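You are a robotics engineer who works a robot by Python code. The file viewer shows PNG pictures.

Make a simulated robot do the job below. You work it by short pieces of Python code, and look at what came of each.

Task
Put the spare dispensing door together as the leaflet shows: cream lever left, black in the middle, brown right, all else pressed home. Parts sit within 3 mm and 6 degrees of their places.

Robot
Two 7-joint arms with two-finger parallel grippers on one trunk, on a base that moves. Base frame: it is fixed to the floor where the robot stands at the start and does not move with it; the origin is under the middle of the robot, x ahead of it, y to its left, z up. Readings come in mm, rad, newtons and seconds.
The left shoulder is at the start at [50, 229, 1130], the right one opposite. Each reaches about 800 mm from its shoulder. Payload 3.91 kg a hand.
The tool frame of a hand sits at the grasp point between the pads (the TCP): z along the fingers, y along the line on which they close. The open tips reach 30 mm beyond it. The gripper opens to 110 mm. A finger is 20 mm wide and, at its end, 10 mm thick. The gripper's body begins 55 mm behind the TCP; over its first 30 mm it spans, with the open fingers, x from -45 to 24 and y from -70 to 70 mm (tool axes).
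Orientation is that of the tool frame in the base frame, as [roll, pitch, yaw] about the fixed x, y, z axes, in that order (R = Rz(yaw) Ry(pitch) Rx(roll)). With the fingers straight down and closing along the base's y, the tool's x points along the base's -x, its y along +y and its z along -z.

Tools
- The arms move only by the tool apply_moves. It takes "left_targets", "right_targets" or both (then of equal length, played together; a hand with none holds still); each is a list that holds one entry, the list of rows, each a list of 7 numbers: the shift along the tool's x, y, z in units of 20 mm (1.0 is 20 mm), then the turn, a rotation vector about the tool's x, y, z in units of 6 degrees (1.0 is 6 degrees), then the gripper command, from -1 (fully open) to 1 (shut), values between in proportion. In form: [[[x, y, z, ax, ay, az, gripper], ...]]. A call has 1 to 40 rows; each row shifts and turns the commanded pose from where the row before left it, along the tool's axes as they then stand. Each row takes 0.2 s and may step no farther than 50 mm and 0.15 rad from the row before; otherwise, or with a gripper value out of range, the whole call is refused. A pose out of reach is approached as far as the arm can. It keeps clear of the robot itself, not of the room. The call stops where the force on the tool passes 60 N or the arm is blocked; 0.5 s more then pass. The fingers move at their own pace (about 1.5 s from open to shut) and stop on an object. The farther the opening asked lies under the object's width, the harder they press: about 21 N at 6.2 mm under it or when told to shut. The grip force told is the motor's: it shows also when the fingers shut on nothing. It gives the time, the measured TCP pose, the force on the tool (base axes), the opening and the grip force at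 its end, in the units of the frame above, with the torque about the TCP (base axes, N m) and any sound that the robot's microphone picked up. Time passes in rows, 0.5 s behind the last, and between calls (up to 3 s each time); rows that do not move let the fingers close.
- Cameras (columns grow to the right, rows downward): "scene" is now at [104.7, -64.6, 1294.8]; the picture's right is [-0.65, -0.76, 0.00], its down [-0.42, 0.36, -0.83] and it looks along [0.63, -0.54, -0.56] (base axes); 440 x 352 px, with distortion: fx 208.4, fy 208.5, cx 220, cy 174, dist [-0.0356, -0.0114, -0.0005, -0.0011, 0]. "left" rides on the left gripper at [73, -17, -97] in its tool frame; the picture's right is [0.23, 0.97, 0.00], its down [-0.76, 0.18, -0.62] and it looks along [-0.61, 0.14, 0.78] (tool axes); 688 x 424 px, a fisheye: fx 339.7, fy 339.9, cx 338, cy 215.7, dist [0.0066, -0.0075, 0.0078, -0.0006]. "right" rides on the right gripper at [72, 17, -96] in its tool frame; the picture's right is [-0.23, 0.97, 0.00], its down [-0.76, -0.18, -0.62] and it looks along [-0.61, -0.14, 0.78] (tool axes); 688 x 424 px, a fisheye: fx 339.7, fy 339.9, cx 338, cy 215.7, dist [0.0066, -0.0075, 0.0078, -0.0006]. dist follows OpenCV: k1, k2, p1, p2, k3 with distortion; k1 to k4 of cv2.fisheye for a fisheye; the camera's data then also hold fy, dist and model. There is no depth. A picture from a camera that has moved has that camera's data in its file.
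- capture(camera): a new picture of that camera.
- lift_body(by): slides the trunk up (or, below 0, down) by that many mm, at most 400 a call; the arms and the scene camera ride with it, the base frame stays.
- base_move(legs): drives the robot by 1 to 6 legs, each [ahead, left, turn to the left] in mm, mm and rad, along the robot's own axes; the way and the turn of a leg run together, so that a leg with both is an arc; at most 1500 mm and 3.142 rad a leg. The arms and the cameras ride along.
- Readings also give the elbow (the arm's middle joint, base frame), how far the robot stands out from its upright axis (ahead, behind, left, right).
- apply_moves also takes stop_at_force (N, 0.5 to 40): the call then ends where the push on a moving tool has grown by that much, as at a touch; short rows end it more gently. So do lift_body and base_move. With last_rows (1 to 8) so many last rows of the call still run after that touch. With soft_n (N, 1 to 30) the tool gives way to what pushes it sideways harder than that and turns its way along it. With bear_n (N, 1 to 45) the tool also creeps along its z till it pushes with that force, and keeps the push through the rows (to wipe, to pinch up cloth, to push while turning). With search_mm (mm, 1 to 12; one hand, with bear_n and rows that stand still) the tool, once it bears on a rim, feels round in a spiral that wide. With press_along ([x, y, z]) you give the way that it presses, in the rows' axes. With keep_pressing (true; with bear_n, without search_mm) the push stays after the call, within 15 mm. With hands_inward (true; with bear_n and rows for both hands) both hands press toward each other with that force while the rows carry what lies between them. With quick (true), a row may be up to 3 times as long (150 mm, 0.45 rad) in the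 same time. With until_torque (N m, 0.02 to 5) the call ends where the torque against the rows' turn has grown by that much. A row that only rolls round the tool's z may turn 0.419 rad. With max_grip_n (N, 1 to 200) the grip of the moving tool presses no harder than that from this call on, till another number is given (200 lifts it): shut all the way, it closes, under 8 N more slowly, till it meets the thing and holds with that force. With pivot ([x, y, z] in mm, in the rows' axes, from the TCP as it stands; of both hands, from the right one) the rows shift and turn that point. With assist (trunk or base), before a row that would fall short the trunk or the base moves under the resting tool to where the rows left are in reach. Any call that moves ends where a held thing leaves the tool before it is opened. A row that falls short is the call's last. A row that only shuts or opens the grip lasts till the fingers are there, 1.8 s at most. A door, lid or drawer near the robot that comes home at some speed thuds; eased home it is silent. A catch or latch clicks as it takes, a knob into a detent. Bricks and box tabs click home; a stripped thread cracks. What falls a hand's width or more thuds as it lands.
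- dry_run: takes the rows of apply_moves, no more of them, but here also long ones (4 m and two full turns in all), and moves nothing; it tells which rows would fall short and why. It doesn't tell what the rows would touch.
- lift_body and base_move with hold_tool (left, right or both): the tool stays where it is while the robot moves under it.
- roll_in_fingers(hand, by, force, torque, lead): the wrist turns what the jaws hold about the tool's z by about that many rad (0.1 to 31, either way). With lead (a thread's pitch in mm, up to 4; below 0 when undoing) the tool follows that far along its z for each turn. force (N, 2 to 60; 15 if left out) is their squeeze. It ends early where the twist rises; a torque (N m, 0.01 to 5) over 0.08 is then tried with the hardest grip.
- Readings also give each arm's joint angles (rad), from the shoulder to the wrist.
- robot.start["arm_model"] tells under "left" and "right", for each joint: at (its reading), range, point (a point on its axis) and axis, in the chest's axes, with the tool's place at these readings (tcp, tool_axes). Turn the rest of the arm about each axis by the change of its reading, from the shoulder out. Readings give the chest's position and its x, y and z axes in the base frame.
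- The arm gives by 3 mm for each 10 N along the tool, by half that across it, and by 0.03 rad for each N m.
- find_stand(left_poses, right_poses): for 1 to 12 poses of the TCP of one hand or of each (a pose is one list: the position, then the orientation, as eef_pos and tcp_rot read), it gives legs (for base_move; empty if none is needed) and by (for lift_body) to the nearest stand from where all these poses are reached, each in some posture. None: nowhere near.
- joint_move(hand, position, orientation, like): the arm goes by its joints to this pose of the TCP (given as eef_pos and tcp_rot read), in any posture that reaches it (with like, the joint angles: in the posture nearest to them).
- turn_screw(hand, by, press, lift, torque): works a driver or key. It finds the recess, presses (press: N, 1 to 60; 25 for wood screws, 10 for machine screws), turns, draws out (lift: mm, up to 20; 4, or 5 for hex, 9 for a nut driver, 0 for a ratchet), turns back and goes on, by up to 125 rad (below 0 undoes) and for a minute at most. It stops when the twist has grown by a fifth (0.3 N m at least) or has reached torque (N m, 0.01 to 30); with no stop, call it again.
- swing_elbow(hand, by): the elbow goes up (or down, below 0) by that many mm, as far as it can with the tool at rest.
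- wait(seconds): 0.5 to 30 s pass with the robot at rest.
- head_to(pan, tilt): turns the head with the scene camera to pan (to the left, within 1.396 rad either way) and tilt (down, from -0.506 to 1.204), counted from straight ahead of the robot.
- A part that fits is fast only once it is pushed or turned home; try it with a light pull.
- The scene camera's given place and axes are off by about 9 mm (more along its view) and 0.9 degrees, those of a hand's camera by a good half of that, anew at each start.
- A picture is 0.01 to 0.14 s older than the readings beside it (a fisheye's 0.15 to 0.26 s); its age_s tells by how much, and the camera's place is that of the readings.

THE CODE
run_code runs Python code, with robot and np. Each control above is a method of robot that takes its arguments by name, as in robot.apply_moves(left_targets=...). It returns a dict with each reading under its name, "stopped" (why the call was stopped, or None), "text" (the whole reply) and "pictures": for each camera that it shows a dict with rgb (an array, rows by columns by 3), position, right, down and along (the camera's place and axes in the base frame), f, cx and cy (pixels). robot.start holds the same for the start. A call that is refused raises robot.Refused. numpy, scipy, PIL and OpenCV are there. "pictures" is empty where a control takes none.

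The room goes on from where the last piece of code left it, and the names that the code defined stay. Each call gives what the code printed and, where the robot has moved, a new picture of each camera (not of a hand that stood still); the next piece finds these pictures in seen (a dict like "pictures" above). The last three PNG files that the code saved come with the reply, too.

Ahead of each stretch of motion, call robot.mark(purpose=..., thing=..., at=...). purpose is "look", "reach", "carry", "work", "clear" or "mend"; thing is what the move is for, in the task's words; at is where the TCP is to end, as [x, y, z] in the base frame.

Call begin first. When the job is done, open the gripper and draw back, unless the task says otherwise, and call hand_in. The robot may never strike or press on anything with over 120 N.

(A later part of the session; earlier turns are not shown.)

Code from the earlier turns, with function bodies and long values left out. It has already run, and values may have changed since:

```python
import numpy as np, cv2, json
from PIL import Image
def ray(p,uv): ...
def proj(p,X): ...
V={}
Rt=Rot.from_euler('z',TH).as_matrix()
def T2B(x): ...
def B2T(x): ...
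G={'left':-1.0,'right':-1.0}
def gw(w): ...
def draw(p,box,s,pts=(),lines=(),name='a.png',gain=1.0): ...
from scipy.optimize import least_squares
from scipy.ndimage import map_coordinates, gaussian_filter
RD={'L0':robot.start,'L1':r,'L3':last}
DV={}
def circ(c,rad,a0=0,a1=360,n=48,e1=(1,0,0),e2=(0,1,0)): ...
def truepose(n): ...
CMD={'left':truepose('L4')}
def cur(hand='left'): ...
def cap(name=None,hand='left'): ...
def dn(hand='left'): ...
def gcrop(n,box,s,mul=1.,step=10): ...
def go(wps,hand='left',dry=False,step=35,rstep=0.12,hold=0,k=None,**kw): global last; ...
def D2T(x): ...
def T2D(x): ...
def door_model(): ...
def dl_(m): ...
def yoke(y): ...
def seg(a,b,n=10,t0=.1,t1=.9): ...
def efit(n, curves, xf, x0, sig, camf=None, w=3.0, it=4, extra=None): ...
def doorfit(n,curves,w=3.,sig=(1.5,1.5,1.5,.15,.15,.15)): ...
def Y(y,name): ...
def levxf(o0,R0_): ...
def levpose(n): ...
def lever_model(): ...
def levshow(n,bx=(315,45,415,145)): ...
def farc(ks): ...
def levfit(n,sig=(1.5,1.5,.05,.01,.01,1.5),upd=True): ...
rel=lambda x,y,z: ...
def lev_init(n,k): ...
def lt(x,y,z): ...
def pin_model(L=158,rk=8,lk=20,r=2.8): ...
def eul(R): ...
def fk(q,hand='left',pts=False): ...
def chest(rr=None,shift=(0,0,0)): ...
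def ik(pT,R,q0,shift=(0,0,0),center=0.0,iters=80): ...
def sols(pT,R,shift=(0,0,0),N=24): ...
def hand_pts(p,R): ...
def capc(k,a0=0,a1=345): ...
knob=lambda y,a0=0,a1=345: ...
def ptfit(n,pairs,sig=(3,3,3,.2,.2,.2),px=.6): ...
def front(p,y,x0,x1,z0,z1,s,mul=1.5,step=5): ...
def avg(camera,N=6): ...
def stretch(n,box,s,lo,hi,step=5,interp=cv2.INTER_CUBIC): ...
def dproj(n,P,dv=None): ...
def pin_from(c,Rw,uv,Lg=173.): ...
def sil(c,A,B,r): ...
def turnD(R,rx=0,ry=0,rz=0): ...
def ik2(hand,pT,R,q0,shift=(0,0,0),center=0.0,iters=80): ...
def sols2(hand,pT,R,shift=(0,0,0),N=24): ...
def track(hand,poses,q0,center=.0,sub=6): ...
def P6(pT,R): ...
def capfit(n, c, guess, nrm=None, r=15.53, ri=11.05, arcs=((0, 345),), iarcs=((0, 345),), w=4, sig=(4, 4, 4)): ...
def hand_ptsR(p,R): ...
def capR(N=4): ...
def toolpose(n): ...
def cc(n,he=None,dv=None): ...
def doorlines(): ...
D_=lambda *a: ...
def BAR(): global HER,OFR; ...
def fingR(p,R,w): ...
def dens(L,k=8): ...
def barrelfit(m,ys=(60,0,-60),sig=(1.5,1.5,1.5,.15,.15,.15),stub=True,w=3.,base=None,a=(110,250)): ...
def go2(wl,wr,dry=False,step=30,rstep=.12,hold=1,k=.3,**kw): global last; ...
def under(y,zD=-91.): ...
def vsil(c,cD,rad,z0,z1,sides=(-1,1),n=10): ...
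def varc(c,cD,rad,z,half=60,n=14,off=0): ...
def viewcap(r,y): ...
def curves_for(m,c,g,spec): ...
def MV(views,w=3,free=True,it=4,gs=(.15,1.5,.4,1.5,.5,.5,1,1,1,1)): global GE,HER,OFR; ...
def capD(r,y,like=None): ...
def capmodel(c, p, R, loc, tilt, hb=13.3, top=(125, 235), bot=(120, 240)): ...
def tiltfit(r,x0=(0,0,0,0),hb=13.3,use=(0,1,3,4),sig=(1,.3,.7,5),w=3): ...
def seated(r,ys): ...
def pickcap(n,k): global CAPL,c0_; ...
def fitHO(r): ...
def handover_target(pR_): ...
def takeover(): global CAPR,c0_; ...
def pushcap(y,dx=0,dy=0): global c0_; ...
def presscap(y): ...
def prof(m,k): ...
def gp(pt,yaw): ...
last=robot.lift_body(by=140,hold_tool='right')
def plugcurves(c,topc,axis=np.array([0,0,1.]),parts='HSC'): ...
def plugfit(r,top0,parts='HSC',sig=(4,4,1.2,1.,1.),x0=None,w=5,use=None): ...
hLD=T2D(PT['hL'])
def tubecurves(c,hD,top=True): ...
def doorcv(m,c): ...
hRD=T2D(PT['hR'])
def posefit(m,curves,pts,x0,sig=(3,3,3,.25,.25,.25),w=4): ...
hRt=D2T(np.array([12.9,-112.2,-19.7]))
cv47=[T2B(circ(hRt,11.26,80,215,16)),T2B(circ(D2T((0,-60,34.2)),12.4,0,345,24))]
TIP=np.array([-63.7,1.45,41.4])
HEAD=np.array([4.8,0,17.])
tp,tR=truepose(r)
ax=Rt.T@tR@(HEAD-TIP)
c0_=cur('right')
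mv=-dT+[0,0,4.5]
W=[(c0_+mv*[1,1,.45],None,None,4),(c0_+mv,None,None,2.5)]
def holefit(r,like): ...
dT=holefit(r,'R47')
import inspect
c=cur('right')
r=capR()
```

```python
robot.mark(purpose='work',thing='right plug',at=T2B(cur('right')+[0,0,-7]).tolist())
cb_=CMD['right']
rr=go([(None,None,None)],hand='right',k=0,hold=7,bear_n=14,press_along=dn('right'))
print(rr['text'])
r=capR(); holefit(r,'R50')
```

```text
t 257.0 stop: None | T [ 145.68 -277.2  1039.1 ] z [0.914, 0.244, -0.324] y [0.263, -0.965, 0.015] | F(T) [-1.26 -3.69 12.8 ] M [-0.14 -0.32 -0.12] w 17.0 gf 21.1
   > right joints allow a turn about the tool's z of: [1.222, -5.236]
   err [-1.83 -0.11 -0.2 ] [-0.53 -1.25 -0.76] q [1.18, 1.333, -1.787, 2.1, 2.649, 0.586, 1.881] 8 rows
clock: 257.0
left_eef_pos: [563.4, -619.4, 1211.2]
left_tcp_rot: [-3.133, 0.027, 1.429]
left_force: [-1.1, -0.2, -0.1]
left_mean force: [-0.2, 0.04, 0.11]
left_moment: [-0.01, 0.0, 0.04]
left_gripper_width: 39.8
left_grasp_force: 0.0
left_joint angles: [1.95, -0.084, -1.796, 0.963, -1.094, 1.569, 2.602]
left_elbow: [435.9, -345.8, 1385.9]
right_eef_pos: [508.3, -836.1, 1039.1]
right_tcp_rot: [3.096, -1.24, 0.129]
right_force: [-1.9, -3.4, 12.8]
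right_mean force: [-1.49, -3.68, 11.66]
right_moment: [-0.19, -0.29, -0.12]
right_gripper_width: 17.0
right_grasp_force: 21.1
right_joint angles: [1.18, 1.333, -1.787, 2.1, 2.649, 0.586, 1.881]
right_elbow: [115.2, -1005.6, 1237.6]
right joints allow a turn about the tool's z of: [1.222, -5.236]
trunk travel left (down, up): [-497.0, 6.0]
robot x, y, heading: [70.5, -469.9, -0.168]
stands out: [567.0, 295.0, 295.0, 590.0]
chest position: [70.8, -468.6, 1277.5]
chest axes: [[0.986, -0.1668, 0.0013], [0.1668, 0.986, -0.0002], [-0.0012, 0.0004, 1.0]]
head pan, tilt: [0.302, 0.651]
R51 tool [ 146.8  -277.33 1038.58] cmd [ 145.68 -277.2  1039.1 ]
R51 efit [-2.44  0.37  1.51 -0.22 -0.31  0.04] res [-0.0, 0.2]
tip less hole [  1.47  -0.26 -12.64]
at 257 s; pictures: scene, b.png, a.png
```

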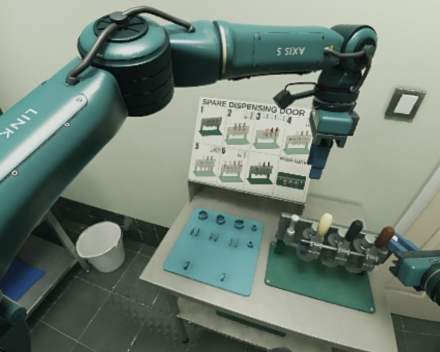

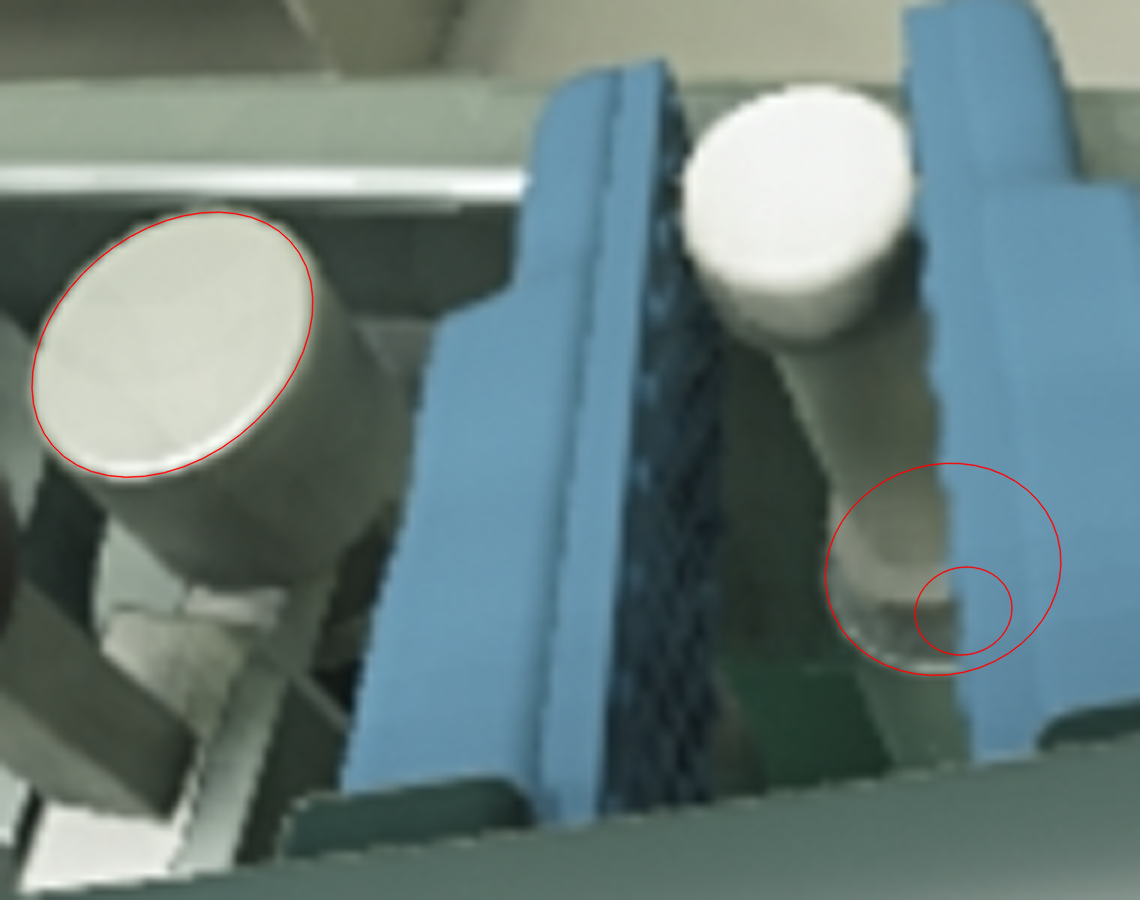

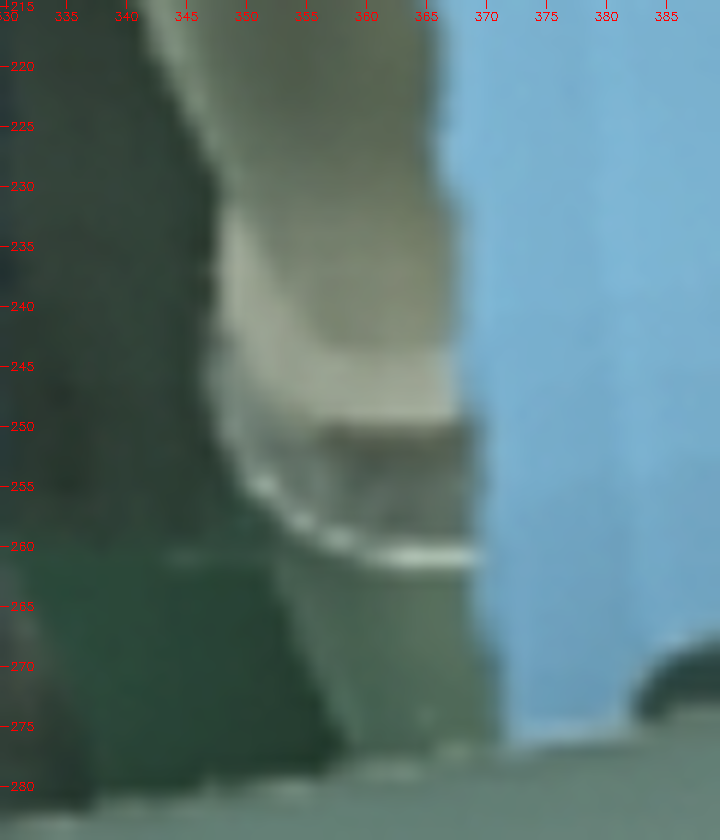

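```python
print(TIP)
l=cap(); print(l)
Image.fromarray(cc(l)['rgb'].astype(np.uint8)).resize((1376,848),Image.LANCZOS).save('a.png')
Image.fromarray(gcrop('R51',(280,135,440,300),7,1.0,10)).save('b.png')
```

```text
[-63.7    1.45  41.4 ]
L70 tool [ 162.35  -53.59 1210.14] cmd [ 162.58  -53.36 1208.8 ]
L70
at 257 s; pictures: a.png, b.png
```

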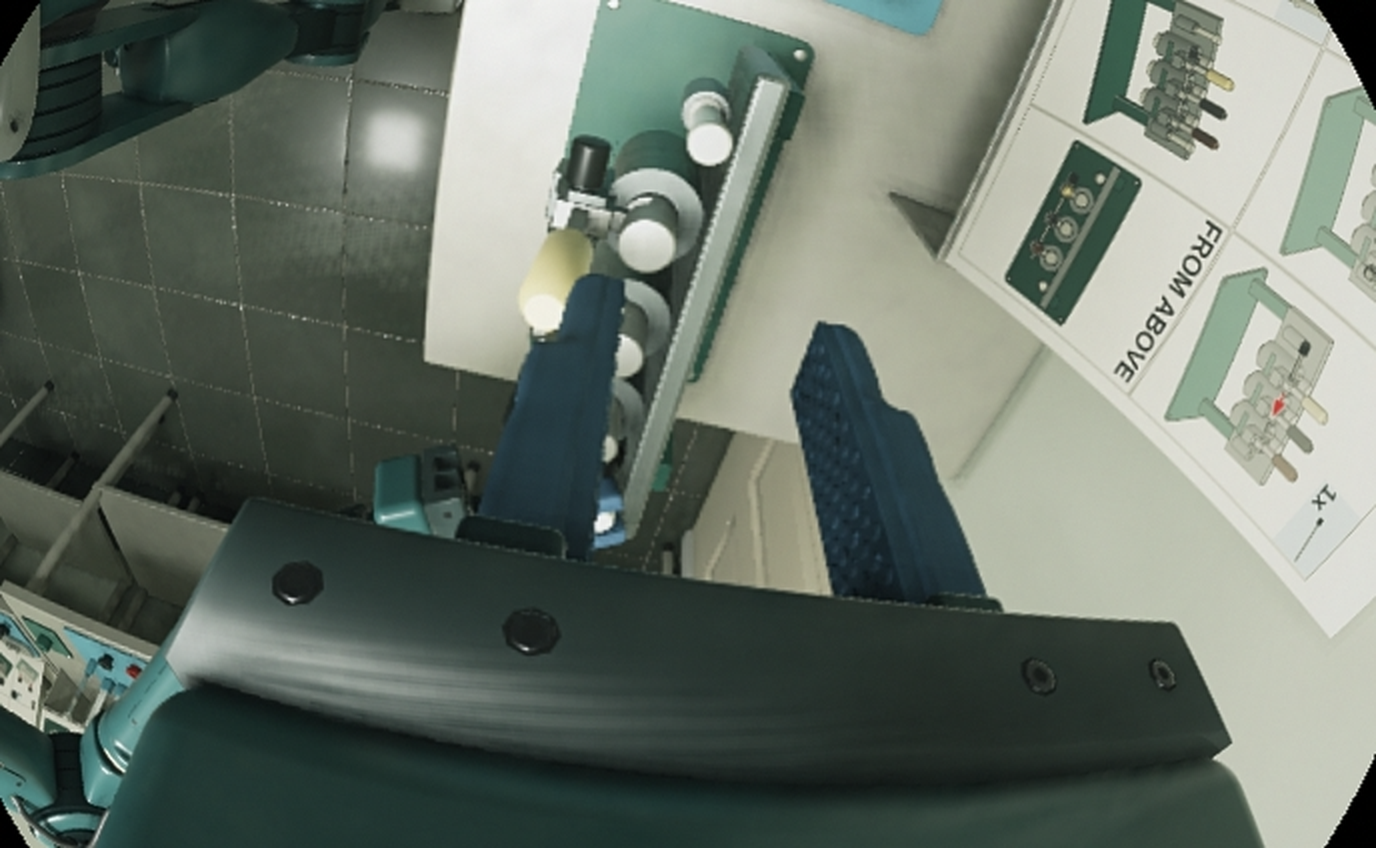

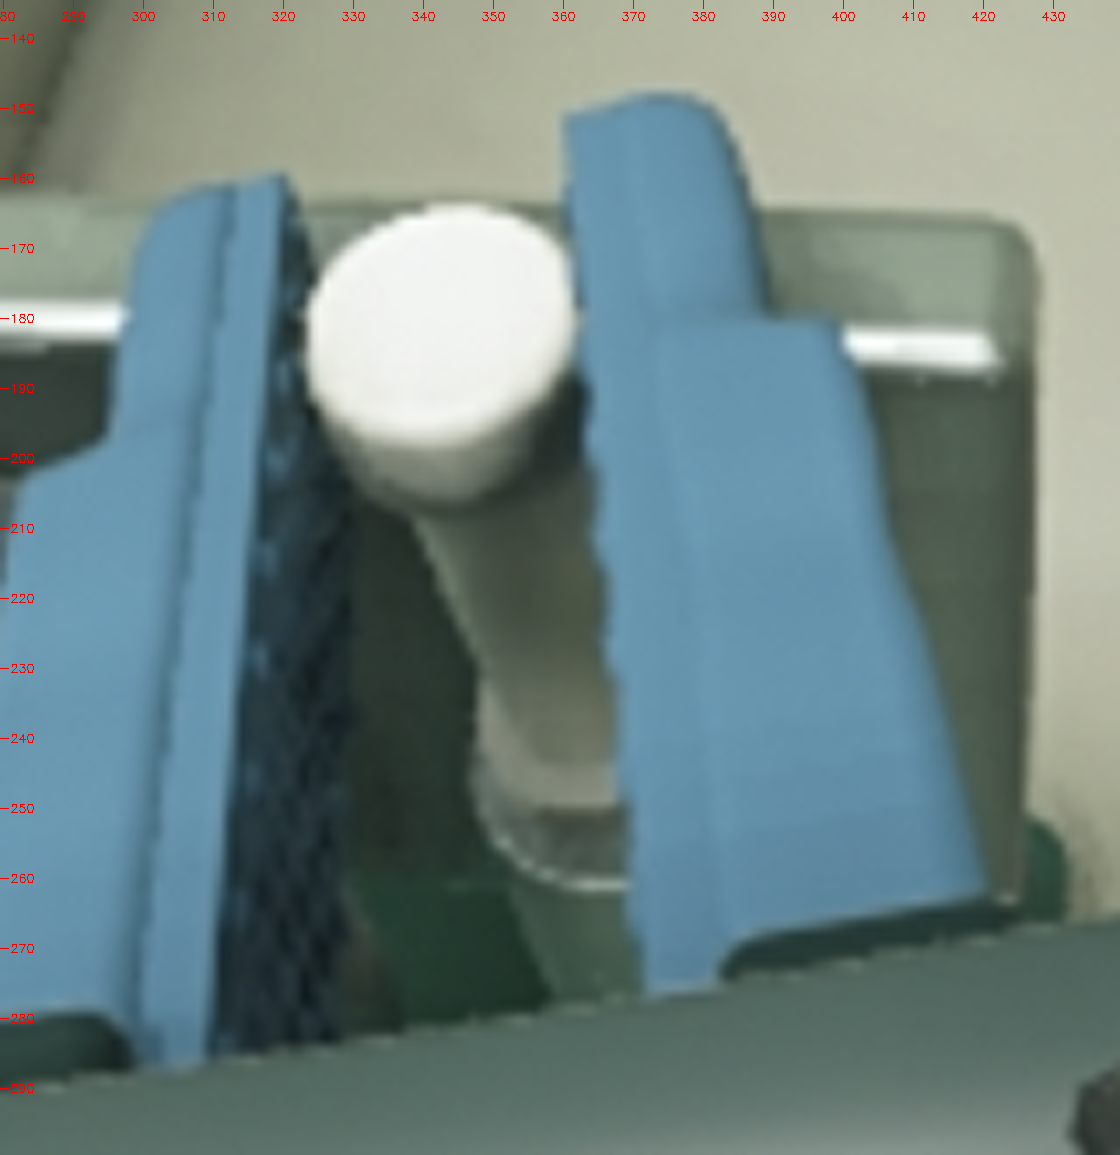

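```python
V['La']=avg('left',8); RD['La']=last
Image.fromarray(gcrop('La',(280,225,335,285),16,1.1,5)).save('a.png')
tp,tR=truepose('R51'); print(B2T(tp), Rt.T@tR if Rt.shape==(3,3) else None)
for x,y,z in [(-10,8.3,30),(-10,18,30),(-10,-8.3,30),(-10,-18,30),(-10,8.3,27),(-10,-8.3,27),(10,8.3,30),(10,-8.3,30)]:
    P=tp+tR@np.array([x,y,z]); print((x,y,z),B2T(P),T2D(B2T(P)),proj(cc('R51'),P))
print(T2D(hRt))
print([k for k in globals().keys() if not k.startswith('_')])
```

```text
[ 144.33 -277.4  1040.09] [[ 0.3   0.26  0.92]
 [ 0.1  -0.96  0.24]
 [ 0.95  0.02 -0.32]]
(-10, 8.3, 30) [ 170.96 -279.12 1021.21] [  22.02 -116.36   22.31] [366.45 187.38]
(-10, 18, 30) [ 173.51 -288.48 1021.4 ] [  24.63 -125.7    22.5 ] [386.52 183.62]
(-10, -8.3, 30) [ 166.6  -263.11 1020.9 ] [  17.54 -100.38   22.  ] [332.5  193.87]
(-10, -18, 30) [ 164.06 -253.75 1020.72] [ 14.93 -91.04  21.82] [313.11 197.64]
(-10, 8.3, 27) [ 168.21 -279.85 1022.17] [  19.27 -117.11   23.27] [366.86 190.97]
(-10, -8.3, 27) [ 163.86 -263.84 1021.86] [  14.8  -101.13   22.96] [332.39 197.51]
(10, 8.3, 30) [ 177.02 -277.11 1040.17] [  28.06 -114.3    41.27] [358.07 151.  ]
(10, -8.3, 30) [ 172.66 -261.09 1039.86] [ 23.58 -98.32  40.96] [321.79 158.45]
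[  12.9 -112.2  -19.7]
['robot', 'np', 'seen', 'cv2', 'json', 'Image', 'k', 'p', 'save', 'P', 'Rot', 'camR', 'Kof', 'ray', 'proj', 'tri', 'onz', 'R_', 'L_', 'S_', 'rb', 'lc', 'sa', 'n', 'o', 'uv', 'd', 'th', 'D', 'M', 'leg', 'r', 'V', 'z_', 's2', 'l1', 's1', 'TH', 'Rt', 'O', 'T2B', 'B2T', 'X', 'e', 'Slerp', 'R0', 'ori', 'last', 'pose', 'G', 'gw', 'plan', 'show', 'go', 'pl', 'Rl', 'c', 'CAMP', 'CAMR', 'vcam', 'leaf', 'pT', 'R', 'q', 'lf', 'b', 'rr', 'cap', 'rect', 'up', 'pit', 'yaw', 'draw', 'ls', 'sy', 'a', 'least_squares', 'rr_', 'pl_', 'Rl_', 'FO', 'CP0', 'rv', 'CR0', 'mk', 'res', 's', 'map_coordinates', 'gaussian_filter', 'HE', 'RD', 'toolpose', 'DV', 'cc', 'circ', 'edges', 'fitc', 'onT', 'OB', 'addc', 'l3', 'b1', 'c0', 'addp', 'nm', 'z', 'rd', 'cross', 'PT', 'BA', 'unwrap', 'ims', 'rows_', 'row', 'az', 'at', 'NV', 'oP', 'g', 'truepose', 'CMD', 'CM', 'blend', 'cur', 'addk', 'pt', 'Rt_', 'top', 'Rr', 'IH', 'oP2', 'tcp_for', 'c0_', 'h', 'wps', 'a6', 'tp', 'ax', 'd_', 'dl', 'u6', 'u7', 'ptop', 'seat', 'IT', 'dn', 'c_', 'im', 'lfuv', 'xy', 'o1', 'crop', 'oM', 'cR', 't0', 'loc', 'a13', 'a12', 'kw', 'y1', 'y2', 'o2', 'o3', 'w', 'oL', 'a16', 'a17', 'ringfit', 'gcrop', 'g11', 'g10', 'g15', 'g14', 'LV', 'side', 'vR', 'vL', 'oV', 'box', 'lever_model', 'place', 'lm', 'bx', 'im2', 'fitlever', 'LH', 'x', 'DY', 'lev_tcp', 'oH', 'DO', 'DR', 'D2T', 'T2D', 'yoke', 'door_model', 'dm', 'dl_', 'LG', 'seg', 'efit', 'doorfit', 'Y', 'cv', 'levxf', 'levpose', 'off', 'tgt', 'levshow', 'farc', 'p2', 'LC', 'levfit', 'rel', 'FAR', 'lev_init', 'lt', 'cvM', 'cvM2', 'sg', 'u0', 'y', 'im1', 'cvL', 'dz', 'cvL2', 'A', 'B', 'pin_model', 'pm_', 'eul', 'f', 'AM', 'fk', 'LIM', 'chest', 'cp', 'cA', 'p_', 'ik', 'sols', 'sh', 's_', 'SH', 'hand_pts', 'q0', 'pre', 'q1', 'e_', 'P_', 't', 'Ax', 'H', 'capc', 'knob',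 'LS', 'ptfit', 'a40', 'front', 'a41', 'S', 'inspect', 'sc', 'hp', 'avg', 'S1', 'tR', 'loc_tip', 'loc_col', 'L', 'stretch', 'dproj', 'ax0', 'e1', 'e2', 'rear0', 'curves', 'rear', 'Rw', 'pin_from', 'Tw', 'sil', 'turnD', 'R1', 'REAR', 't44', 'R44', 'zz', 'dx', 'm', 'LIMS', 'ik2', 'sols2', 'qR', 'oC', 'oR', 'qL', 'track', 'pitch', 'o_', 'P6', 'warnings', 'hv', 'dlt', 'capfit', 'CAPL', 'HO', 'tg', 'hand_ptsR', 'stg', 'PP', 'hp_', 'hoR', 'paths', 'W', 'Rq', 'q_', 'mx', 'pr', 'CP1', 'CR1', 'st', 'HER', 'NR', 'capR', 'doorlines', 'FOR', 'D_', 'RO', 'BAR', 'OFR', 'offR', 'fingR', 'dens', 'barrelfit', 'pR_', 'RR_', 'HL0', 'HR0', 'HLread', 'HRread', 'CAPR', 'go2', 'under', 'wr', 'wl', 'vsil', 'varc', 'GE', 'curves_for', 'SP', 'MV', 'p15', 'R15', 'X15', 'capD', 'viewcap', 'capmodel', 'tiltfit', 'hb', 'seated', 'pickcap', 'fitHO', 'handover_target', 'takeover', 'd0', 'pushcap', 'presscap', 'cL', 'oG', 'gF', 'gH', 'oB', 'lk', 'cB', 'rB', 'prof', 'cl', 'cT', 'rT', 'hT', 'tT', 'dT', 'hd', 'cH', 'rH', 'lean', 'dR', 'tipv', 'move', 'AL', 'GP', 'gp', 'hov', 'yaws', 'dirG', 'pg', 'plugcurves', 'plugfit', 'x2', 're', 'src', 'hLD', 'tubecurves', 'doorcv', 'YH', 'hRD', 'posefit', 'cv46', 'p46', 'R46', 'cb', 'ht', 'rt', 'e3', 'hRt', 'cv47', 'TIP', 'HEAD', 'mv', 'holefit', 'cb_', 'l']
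at 257 s; pictures: a.png
```

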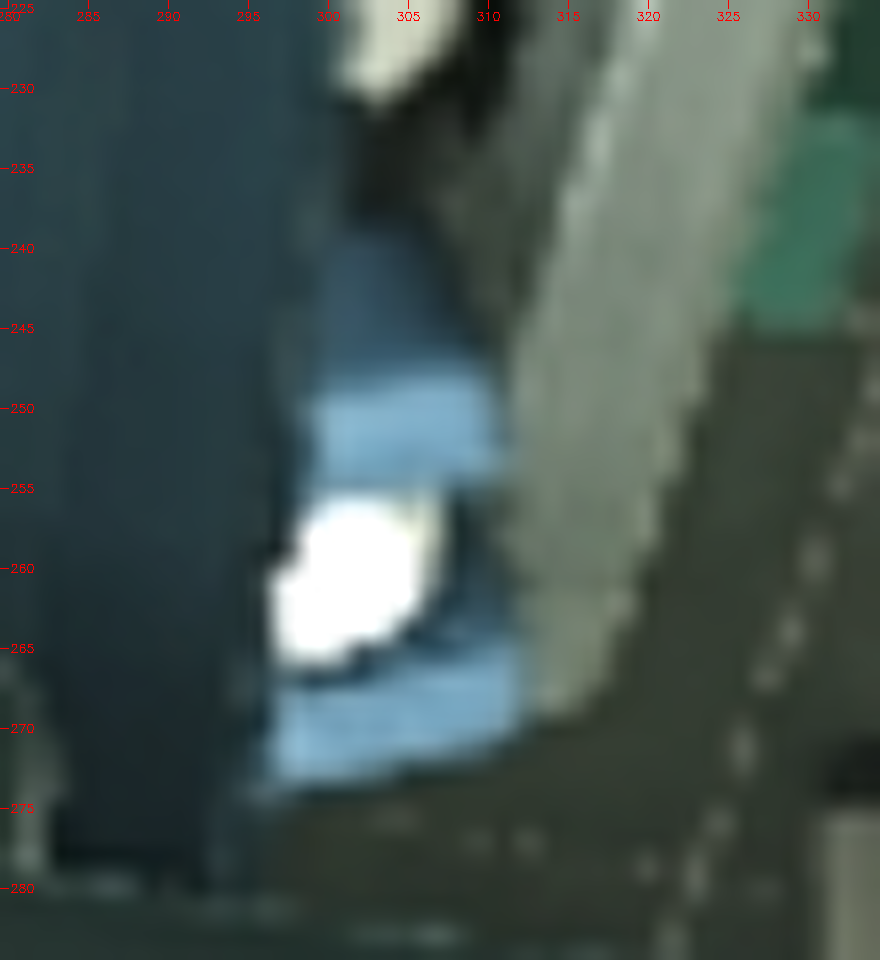

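```python
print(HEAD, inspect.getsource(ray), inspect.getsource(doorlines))
cpt=robot.capture(camera='right'); print(cpt['text'][:1200])
ims=[]
for n in ['R46','R47','R48','R51']:
    tp,tR=truepose(n); print(n,B2T(tp),DV.get(n))
    Ls=[T2B(np.array([D2T((x,y,18)) for y in np.linspace(-143,-20,30)])) for x in (25.2,37)]
    u=proj(cc(n),T2B(D2T((28,-100,18)))); x0=int(np.clip(u[0]-110,0,468)); y0=int(np.clip(u[1]-50,0,324))
    ims.append(draw(cc(n),(x0,y0,x0+220,y0+100),3,lines=Ls,name=None))
Image.fromarray(np.vstack([np.hstack(ims[:2]),np.hstack(ims[2:])])).save('a.png')
```

```text
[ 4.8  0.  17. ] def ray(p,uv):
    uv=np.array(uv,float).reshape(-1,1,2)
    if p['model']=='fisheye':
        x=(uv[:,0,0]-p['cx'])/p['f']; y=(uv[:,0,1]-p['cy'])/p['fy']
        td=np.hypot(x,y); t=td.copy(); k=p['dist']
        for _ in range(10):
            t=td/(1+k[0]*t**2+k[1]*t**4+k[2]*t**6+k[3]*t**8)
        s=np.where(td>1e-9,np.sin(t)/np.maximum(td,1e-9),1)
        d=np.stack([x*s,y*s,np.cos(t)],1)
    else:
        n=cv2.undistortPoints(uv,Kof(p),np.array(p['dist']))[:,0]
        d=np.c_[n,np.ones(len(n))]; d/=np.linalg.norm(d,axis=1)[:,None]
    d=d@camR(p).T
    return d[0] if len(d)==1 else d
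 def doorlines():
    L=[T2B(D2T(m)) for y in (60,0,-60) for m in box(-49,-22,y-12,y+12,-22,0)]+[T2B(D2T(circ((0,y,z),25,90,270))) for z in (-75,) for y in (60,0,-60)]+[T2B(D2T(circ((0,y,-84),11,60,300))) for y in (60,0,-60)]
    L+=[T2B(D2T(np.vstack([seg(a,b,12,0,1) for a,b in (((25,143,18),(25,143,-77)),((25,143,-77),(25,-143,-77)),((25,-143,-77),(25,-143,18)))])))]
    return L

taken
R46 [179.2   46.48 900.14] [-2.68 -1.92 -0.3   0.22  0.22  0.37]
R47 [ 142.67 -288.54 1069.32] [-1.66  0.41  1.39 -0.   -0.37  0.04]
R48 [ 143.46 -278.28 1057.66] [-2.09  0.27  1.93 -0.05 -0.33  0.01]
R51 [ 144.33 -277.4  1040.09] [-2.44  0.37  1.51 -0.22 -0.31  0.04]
at 257 s; pictures: a.png
```

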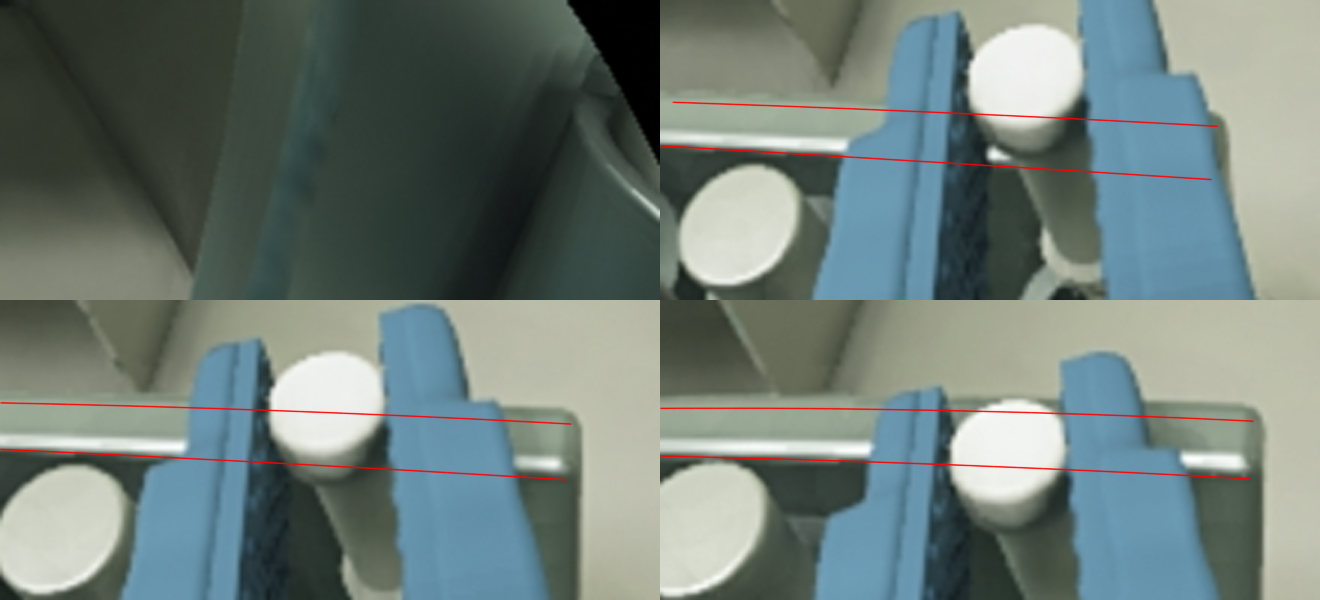

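```python
print([k for k in V.keys()][-22:])
print({k:DV[k] for k in DV if k in ('L66','L67','L68','L69','L70')})
ims=[]
for n in ['L67','L68','L69','L70']:
    tp,tR=truepose(n); print(n,B2T(tp),Rt.T@tR[:,2])
Ls=[T2B(np.array([D2T((x,y,20)) for y in np.linspace(-143,143,30)])) for x in (25.2,37)]+[T2B(circ(D2T((0,y,34.2)),12.4)) for y in (60,0,-60)]
draw(cc('L70'),(270,10,420,290),4,lines=Ls,name='a.png')
for n,f in (('L68','b.png'),('L69','c.png')):
    draw(cc(n),(150,50,550,330),3,lines=Ls,name=f)
```

```text
['L64', 'R38', 'L65', 'R39', 'L66', 'R40', 'L67', 'R41', 'L68', 'R42', 'R43', 'R44', 'R45', 'R46', 'R47', 'L69', 'R48', 'R49', 'R50', 'R51', 'L70', 'La']
{}
L67 [ 163.93  -52.06 1059.59] [-0.01 -0.02 -1.  ]
L68 [ 164.38  -52.81 1052.13] [-0.   -0.03 -1.  ]
L69 [ 162.55  -53.21 1209.37] [-0.01 -0.03 -1.  ]
L70 [ 162.35  -53.59 1210.14] [-0.01 -0.03 -1.  ]
at 257 s; pictures: a.png, b.png, c.png
```

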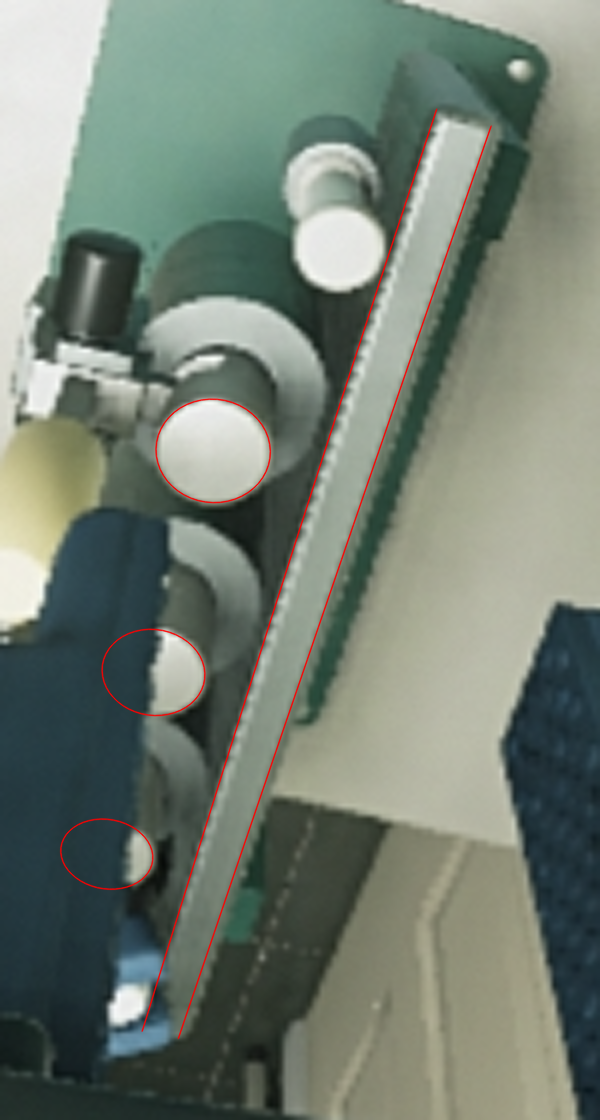

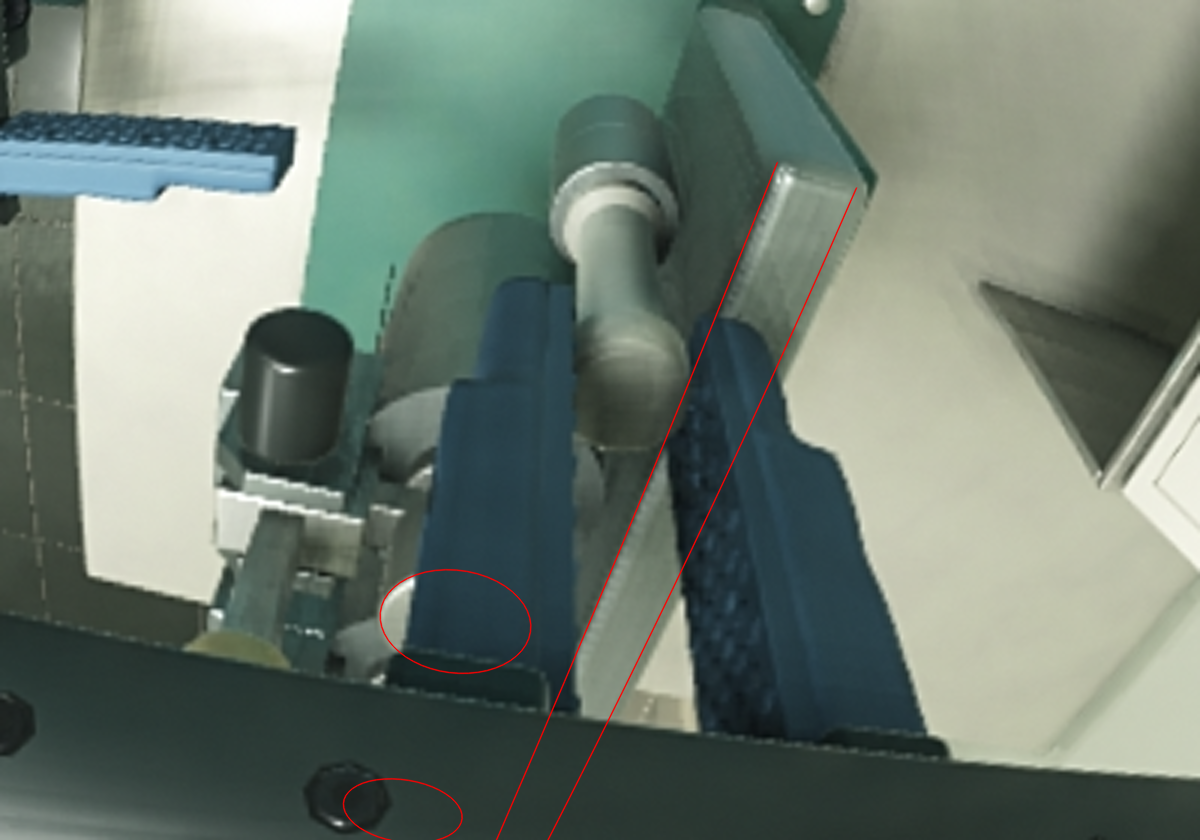

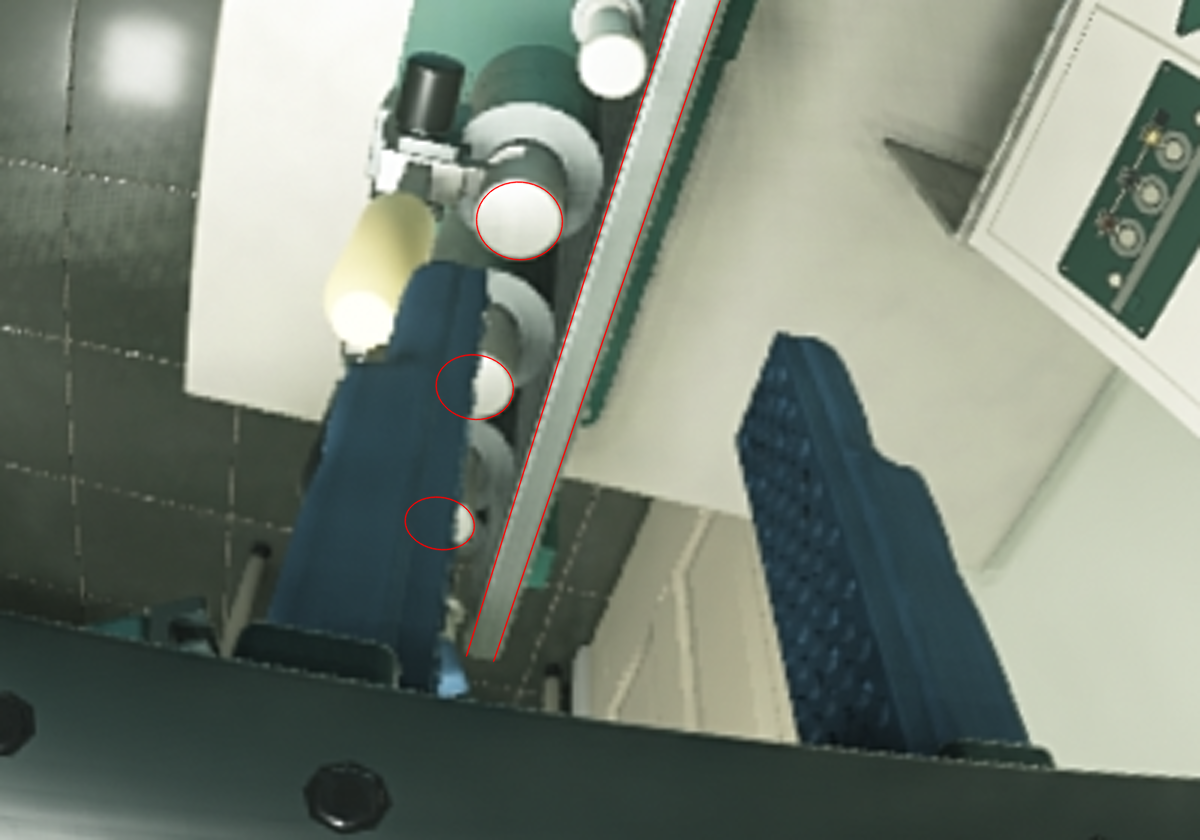

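```python
print(list(cpt.keys()))
for n in ['L66','L67','L68']:
    d=RD[n]; print(n,d['clock'],B2T(np.array(d['left_eef_pos'])),d['left_force'],d.get('left_mean force'),d['left_moment'],d['stopped'],[x for x in d['text'].split('\n') if 'heard' in x or 'snap' in x or 'went' in x])
for n in ['R45','R46','R47','R48','R50','R51']:
    d=RD[n]; print(n,d['clock'],B2T(np.array(d['right_eef_pos'])),np.array(d['right_force'])@Rt,d.get('right_mean force'),np.array(d['right_moment'])@Rt,d['right_gripper_width'])
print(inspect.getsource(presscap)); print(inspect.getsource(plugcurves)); print(hLD,hRD)
```

```text
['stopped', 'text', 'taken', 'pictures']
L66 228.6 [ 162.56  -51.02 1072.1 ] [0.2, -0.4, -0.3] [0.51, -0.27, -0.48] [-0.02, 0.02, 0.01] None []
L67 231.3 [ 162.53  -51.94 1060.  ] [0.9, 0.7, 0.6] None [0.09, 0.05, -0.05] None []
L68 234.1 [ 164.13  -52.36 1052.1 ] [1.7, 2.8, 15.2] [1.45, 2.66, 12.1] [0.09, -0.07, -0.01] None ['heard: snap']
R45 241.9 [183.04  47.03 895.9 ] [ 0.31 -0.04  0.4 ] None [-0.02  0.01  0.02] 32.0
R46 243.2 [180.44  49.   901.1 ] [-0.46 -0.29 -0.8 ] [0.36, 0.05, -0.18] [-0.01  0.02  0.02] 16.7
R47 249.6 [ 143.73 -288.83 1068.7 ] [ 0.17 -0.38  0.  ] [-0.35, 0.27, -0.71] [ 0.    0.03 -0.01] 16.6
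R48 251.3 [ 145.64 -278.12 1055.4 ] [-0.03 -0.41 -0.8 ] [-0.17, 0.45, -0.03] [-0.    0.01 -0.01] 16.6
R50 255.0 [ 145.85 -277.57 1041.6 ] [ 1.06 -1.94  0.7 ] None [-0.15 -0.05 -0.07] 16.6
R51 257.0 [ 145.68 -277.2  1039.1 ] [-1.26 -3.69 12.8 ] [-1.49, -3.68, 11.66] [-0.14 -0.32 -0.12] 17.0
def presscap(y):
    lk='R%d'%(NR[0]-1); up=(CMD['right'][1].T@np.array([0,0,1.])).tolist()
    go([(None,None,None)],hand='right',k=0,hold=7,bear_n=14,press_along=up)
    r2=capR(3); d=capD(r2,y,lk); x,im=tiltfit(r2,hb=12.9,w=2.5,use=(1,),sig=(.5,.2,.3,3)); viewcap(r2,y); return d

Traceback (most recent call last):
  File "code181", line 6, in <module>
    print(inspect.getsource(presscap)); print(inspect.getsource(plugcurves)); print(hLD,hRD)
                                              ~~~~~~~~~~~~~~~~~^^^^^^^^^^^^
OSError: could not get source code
at 257 s; pictures: none, as the robot has not moved
```

```python
Rg=CMD['right'][1]
CMD['right']=(T2B(np.array([147.5,-277.1,1034.5])),Rg)
hdg=np.array([np.cos(np.radians(16)),np.sin(np.radians(16)),0])
p1=np.array([147.3,-277.2,1039.0]); p2=np.array([147.0,-277.3,1044.5])-3*hdg
robot.mark(purpose='mend',thing='right plug',at=T2B(p2).tolist())
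rr=go([(p1,None,1.0,2.5),(p1,None,gw(26)),(p2,None,gw(26),3.5)],hand='right',k=0)
r=capR(); holefit(r,'R50')
Image.fromarray(gcrop(r,(280,135,440,300),6,1.0,10)).save('a.png')
```

```text
t 258.5 stop: None | T [ 144.4  -277.43 1043.1 ] z [0.904, 0.251, -0.347] y [0.269, -0.963, 0.003] | F(T) [-0.04 -0.31  0.8 ] M [-0.    0.01  0.01] w 25.6 gf 0.0
   > right joints allow a turn about the tool's z of: [1.396, -5.061]
   err [ 0.28  0.7  -1.4 ] [-0.25  0.27 -0.42] q [1.206, 1.353, -1.792, 2.122, 2.723, 0.564, 1.829] 5 rows
R52 tool [ 144.17 -276.99 1042.79] cmd [ 144.12 -278.13 1044.5 ]
R52 efit [-2.55  0.29 -1.41 -0.2  -0.28  0.02] res [0.1, 0.2]
tip less hole [ -3.33   0.51 -11.84]
at 259 s; pictures: scene, right, b.png, a.png
```

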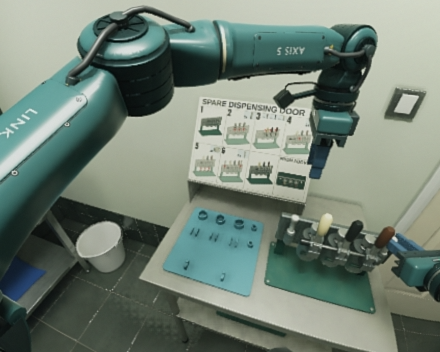

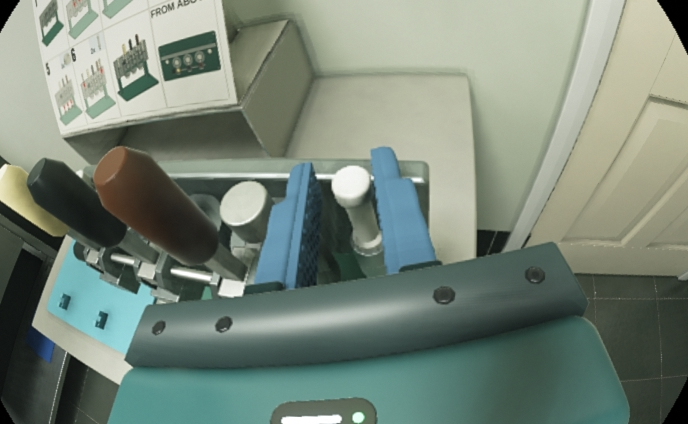

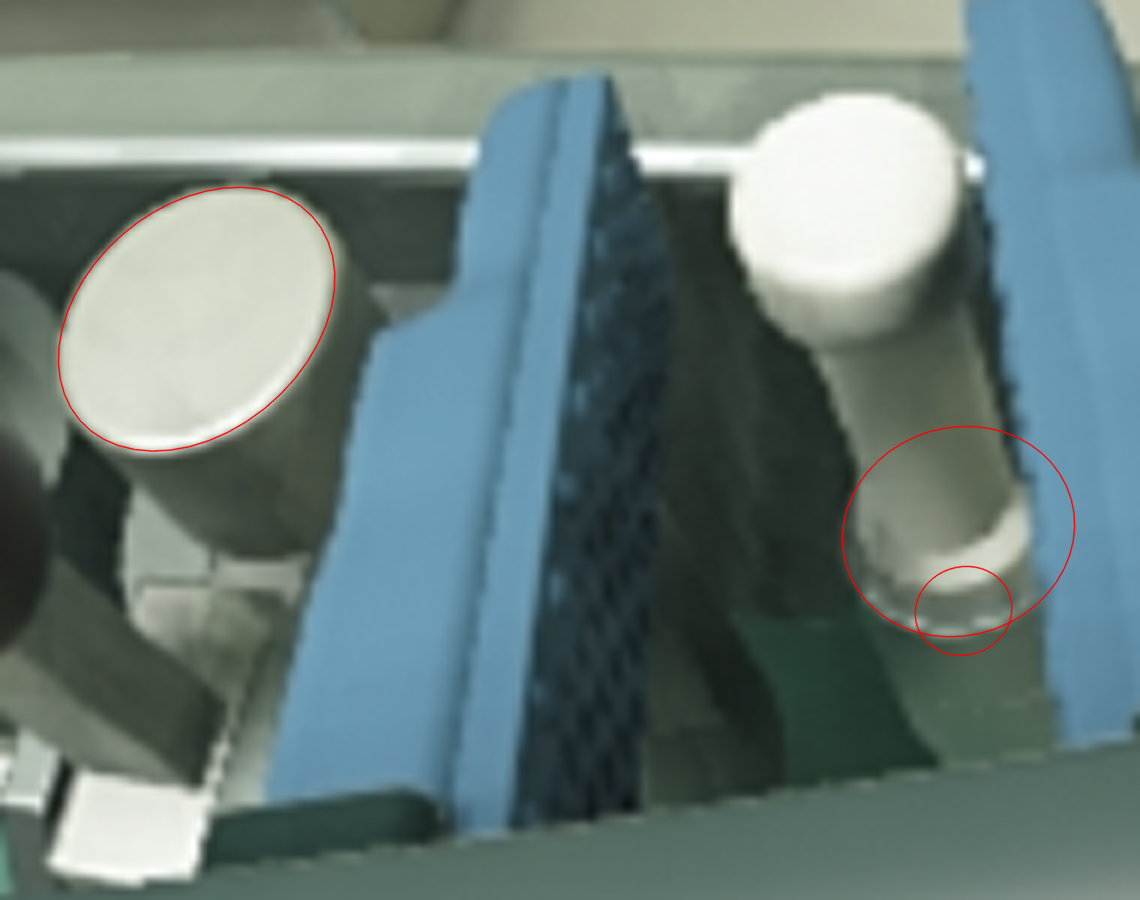

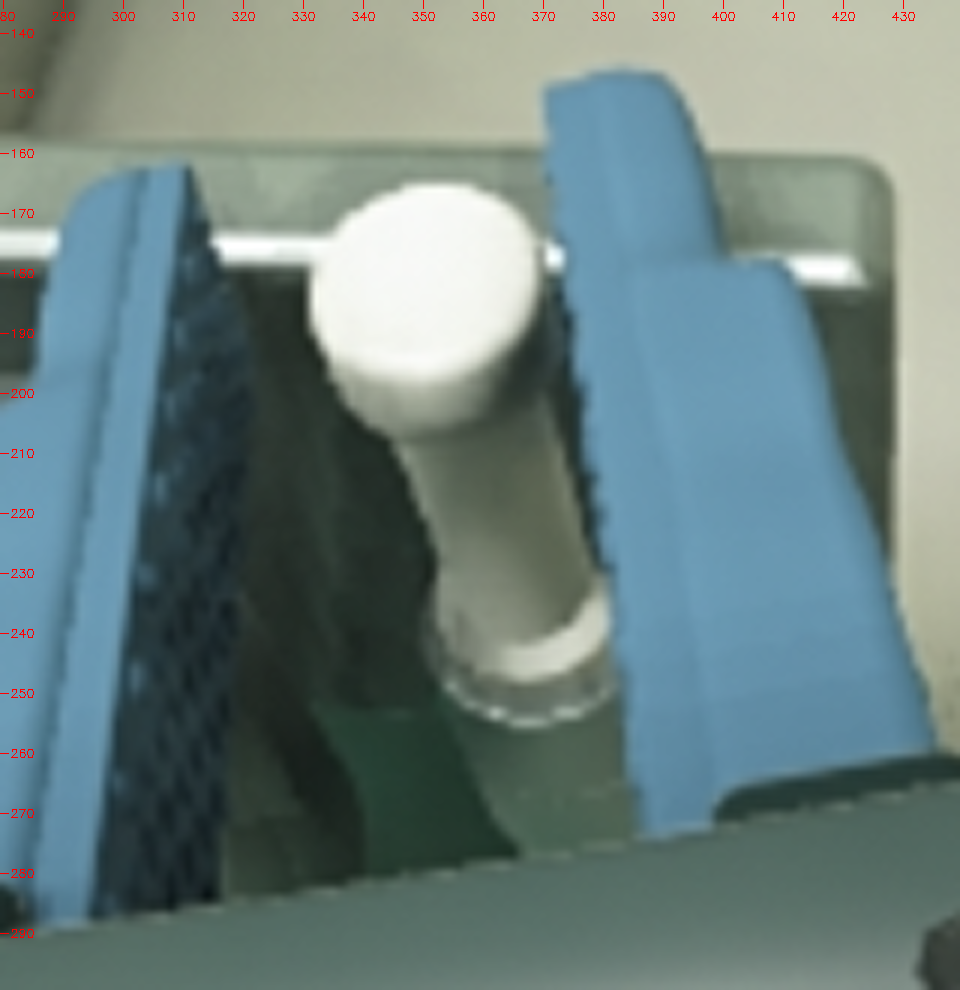

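```python
tp,tR=truepose('R52'); print(B2T(tp)); C=cc('R52')
def headfit(n,c0,z):
    C=cc(n); im=gaussian_filter(C['rgb'].astype(float).mean(2),.6)
    uv=np.array(c0,float); pts=[]
    for a in np.radians(np.r_[np.arange(-175,20,12),150,165,178]):
        rs=np.arange(10,25,.1); P=uv+rs[:,None]*[np.cos(a),np.sin(a)]
        v=map_coordinates(im,[P[:,1],P[:,0]],order=1); g=-np.gradient(v); 
        if g.max()>1.2: pts.append(P[g.argmax()])
    pts=np.array(pts)
    Q=np.array([B2T(C['position']+d*(z-C['position'][2])/d[2]) for d in ray(C,pts)])
    s=least_squares(lambda x:np.hypot(*(Q[:,:2]-x[:2]).T)-x[2],[162,-275,8],loss='soft_l1',f_scale=.2)
    return s.x,np.std(s.fun)
for n,c0 in (('R51',(342,180)),('R50',(342,180))):
    a,b=truepose(n); h=B2T(a+b@HEAD); print(n,h,headfit(n,c0,h[2]))
for z in (1034,1035,1036,1037): 
    x,s=headfit('R52',(350,181),z); print(z,x,s,tR.T@(T2B(np.array([x[0],x[1],z]))-tp))
print('hole in tool',tR.T@(T2B(hRt+[0,0,56])-tp))
for x,y,z in [(-10,8.3,30),(-10,18,30)]:
    P=tp+tR@np.array([x,y,z]); print((x,y,z),T2D(B2T(P)))
```

```text
[ 141.6  -277.16 1041.38]
R51 [ 161.36 -272.78 1039.23] (array([ 161.61, -272.59,    8.51]), np.float64(0.2889185927963888))
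R50 [ 161.69 -272.58 1042.29] (array([ 161.81, -272.41,    8.5 ]), np.float64(0.2740425730655367))
1034 [ 162.4  -273.89    8.77] 0.4134161492792193 [ 0.22  2.4  22.18]
1035 [ 161.7 -274.2    8.7] 0.40992156670849633 [ 0.9   2.52 21.12]
1036 [ 160.99 -274.52    8.62] 0.4064266576811133 [ 1.57  2.64 20.06]
1037 [ 160.29 -274.83    8.55] 0.4029314072524526 [ 2.25  2.76 19.  ]
hole in tool [ 1.08  3.23 21.04]
(-10, 8.3, 30) [  18.76 -115.87   22.85]
(-10, 18, 30) [  21.44 -125.19   22.91]
at 259 s; pictures: none, as the robot has not moved
```

```python
yT=np.array([.269,-.963,0]); p3=cur('right')+2.0*yT-1*hdg+[0,0,2.5]
robot.mark(purpose='mend',thing='right plug',at=T2B(p3).tolist())
rr=go([(p3,None,gw(26)),(p3,None,1.0)],hand='right',k=0)
r=capR(); holefit(r,'R52'); tp,tR=truepose(r)
print(T2D(B2T(tp+tR@np.array([-10,18,30]))))
for z in (1035,1036): 
    x,s=headfit(r,(343,183),z); print(z,x,s,tR.T@(T2B(np.array([x[0],x[1],z]))-tp))
Image.fromarray(gcrop(r,(280,135,440,300),6,1.0,10)).save('a.png')
```

```text
t 259.2 stop: None | T [ 141.92 -278.9  1045.8 ] z [0.904, 0.251, -0.346] y [0.269, -0.963, 0.004] | F(T) [-0.23  0.16  0.3 ] M [ 0.01 -0.03 -0.04] w 16.9 gf 20.9
   > right joints allow a turn about the tool's z of: [1.396, -5.061]
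   > heard: snap
   err [-1.77  1.43 -1.2 ] [-0.26  0.15 -0.41] q [1.213, 1.365, -1.791, 2.129, 2.733, 0.559, 1.819] 2 rows
R53 tool [ 143.02 -279.29 1045.44] cmd [ 143.69 -280.33 1047.  ]
R53 efit [-2.31  0.92  0.66 -0.27 -0.3   0.05] res [0.2, 0.0]
tip less hole [-4.18 -1.29 -7.1 ]
[  20.48 -126.88   27.72]
1035 [ 161.75 -272.49    8.21] 0.7042600812729964 [-2.89 -0.47 24.55]
1036 [ 161.06 -272.82    8.14] 0.6985158403074743 [-2.21 -0.33 23.5 ]
at 259 s; pictures: scene, right, b.png, a.png
```

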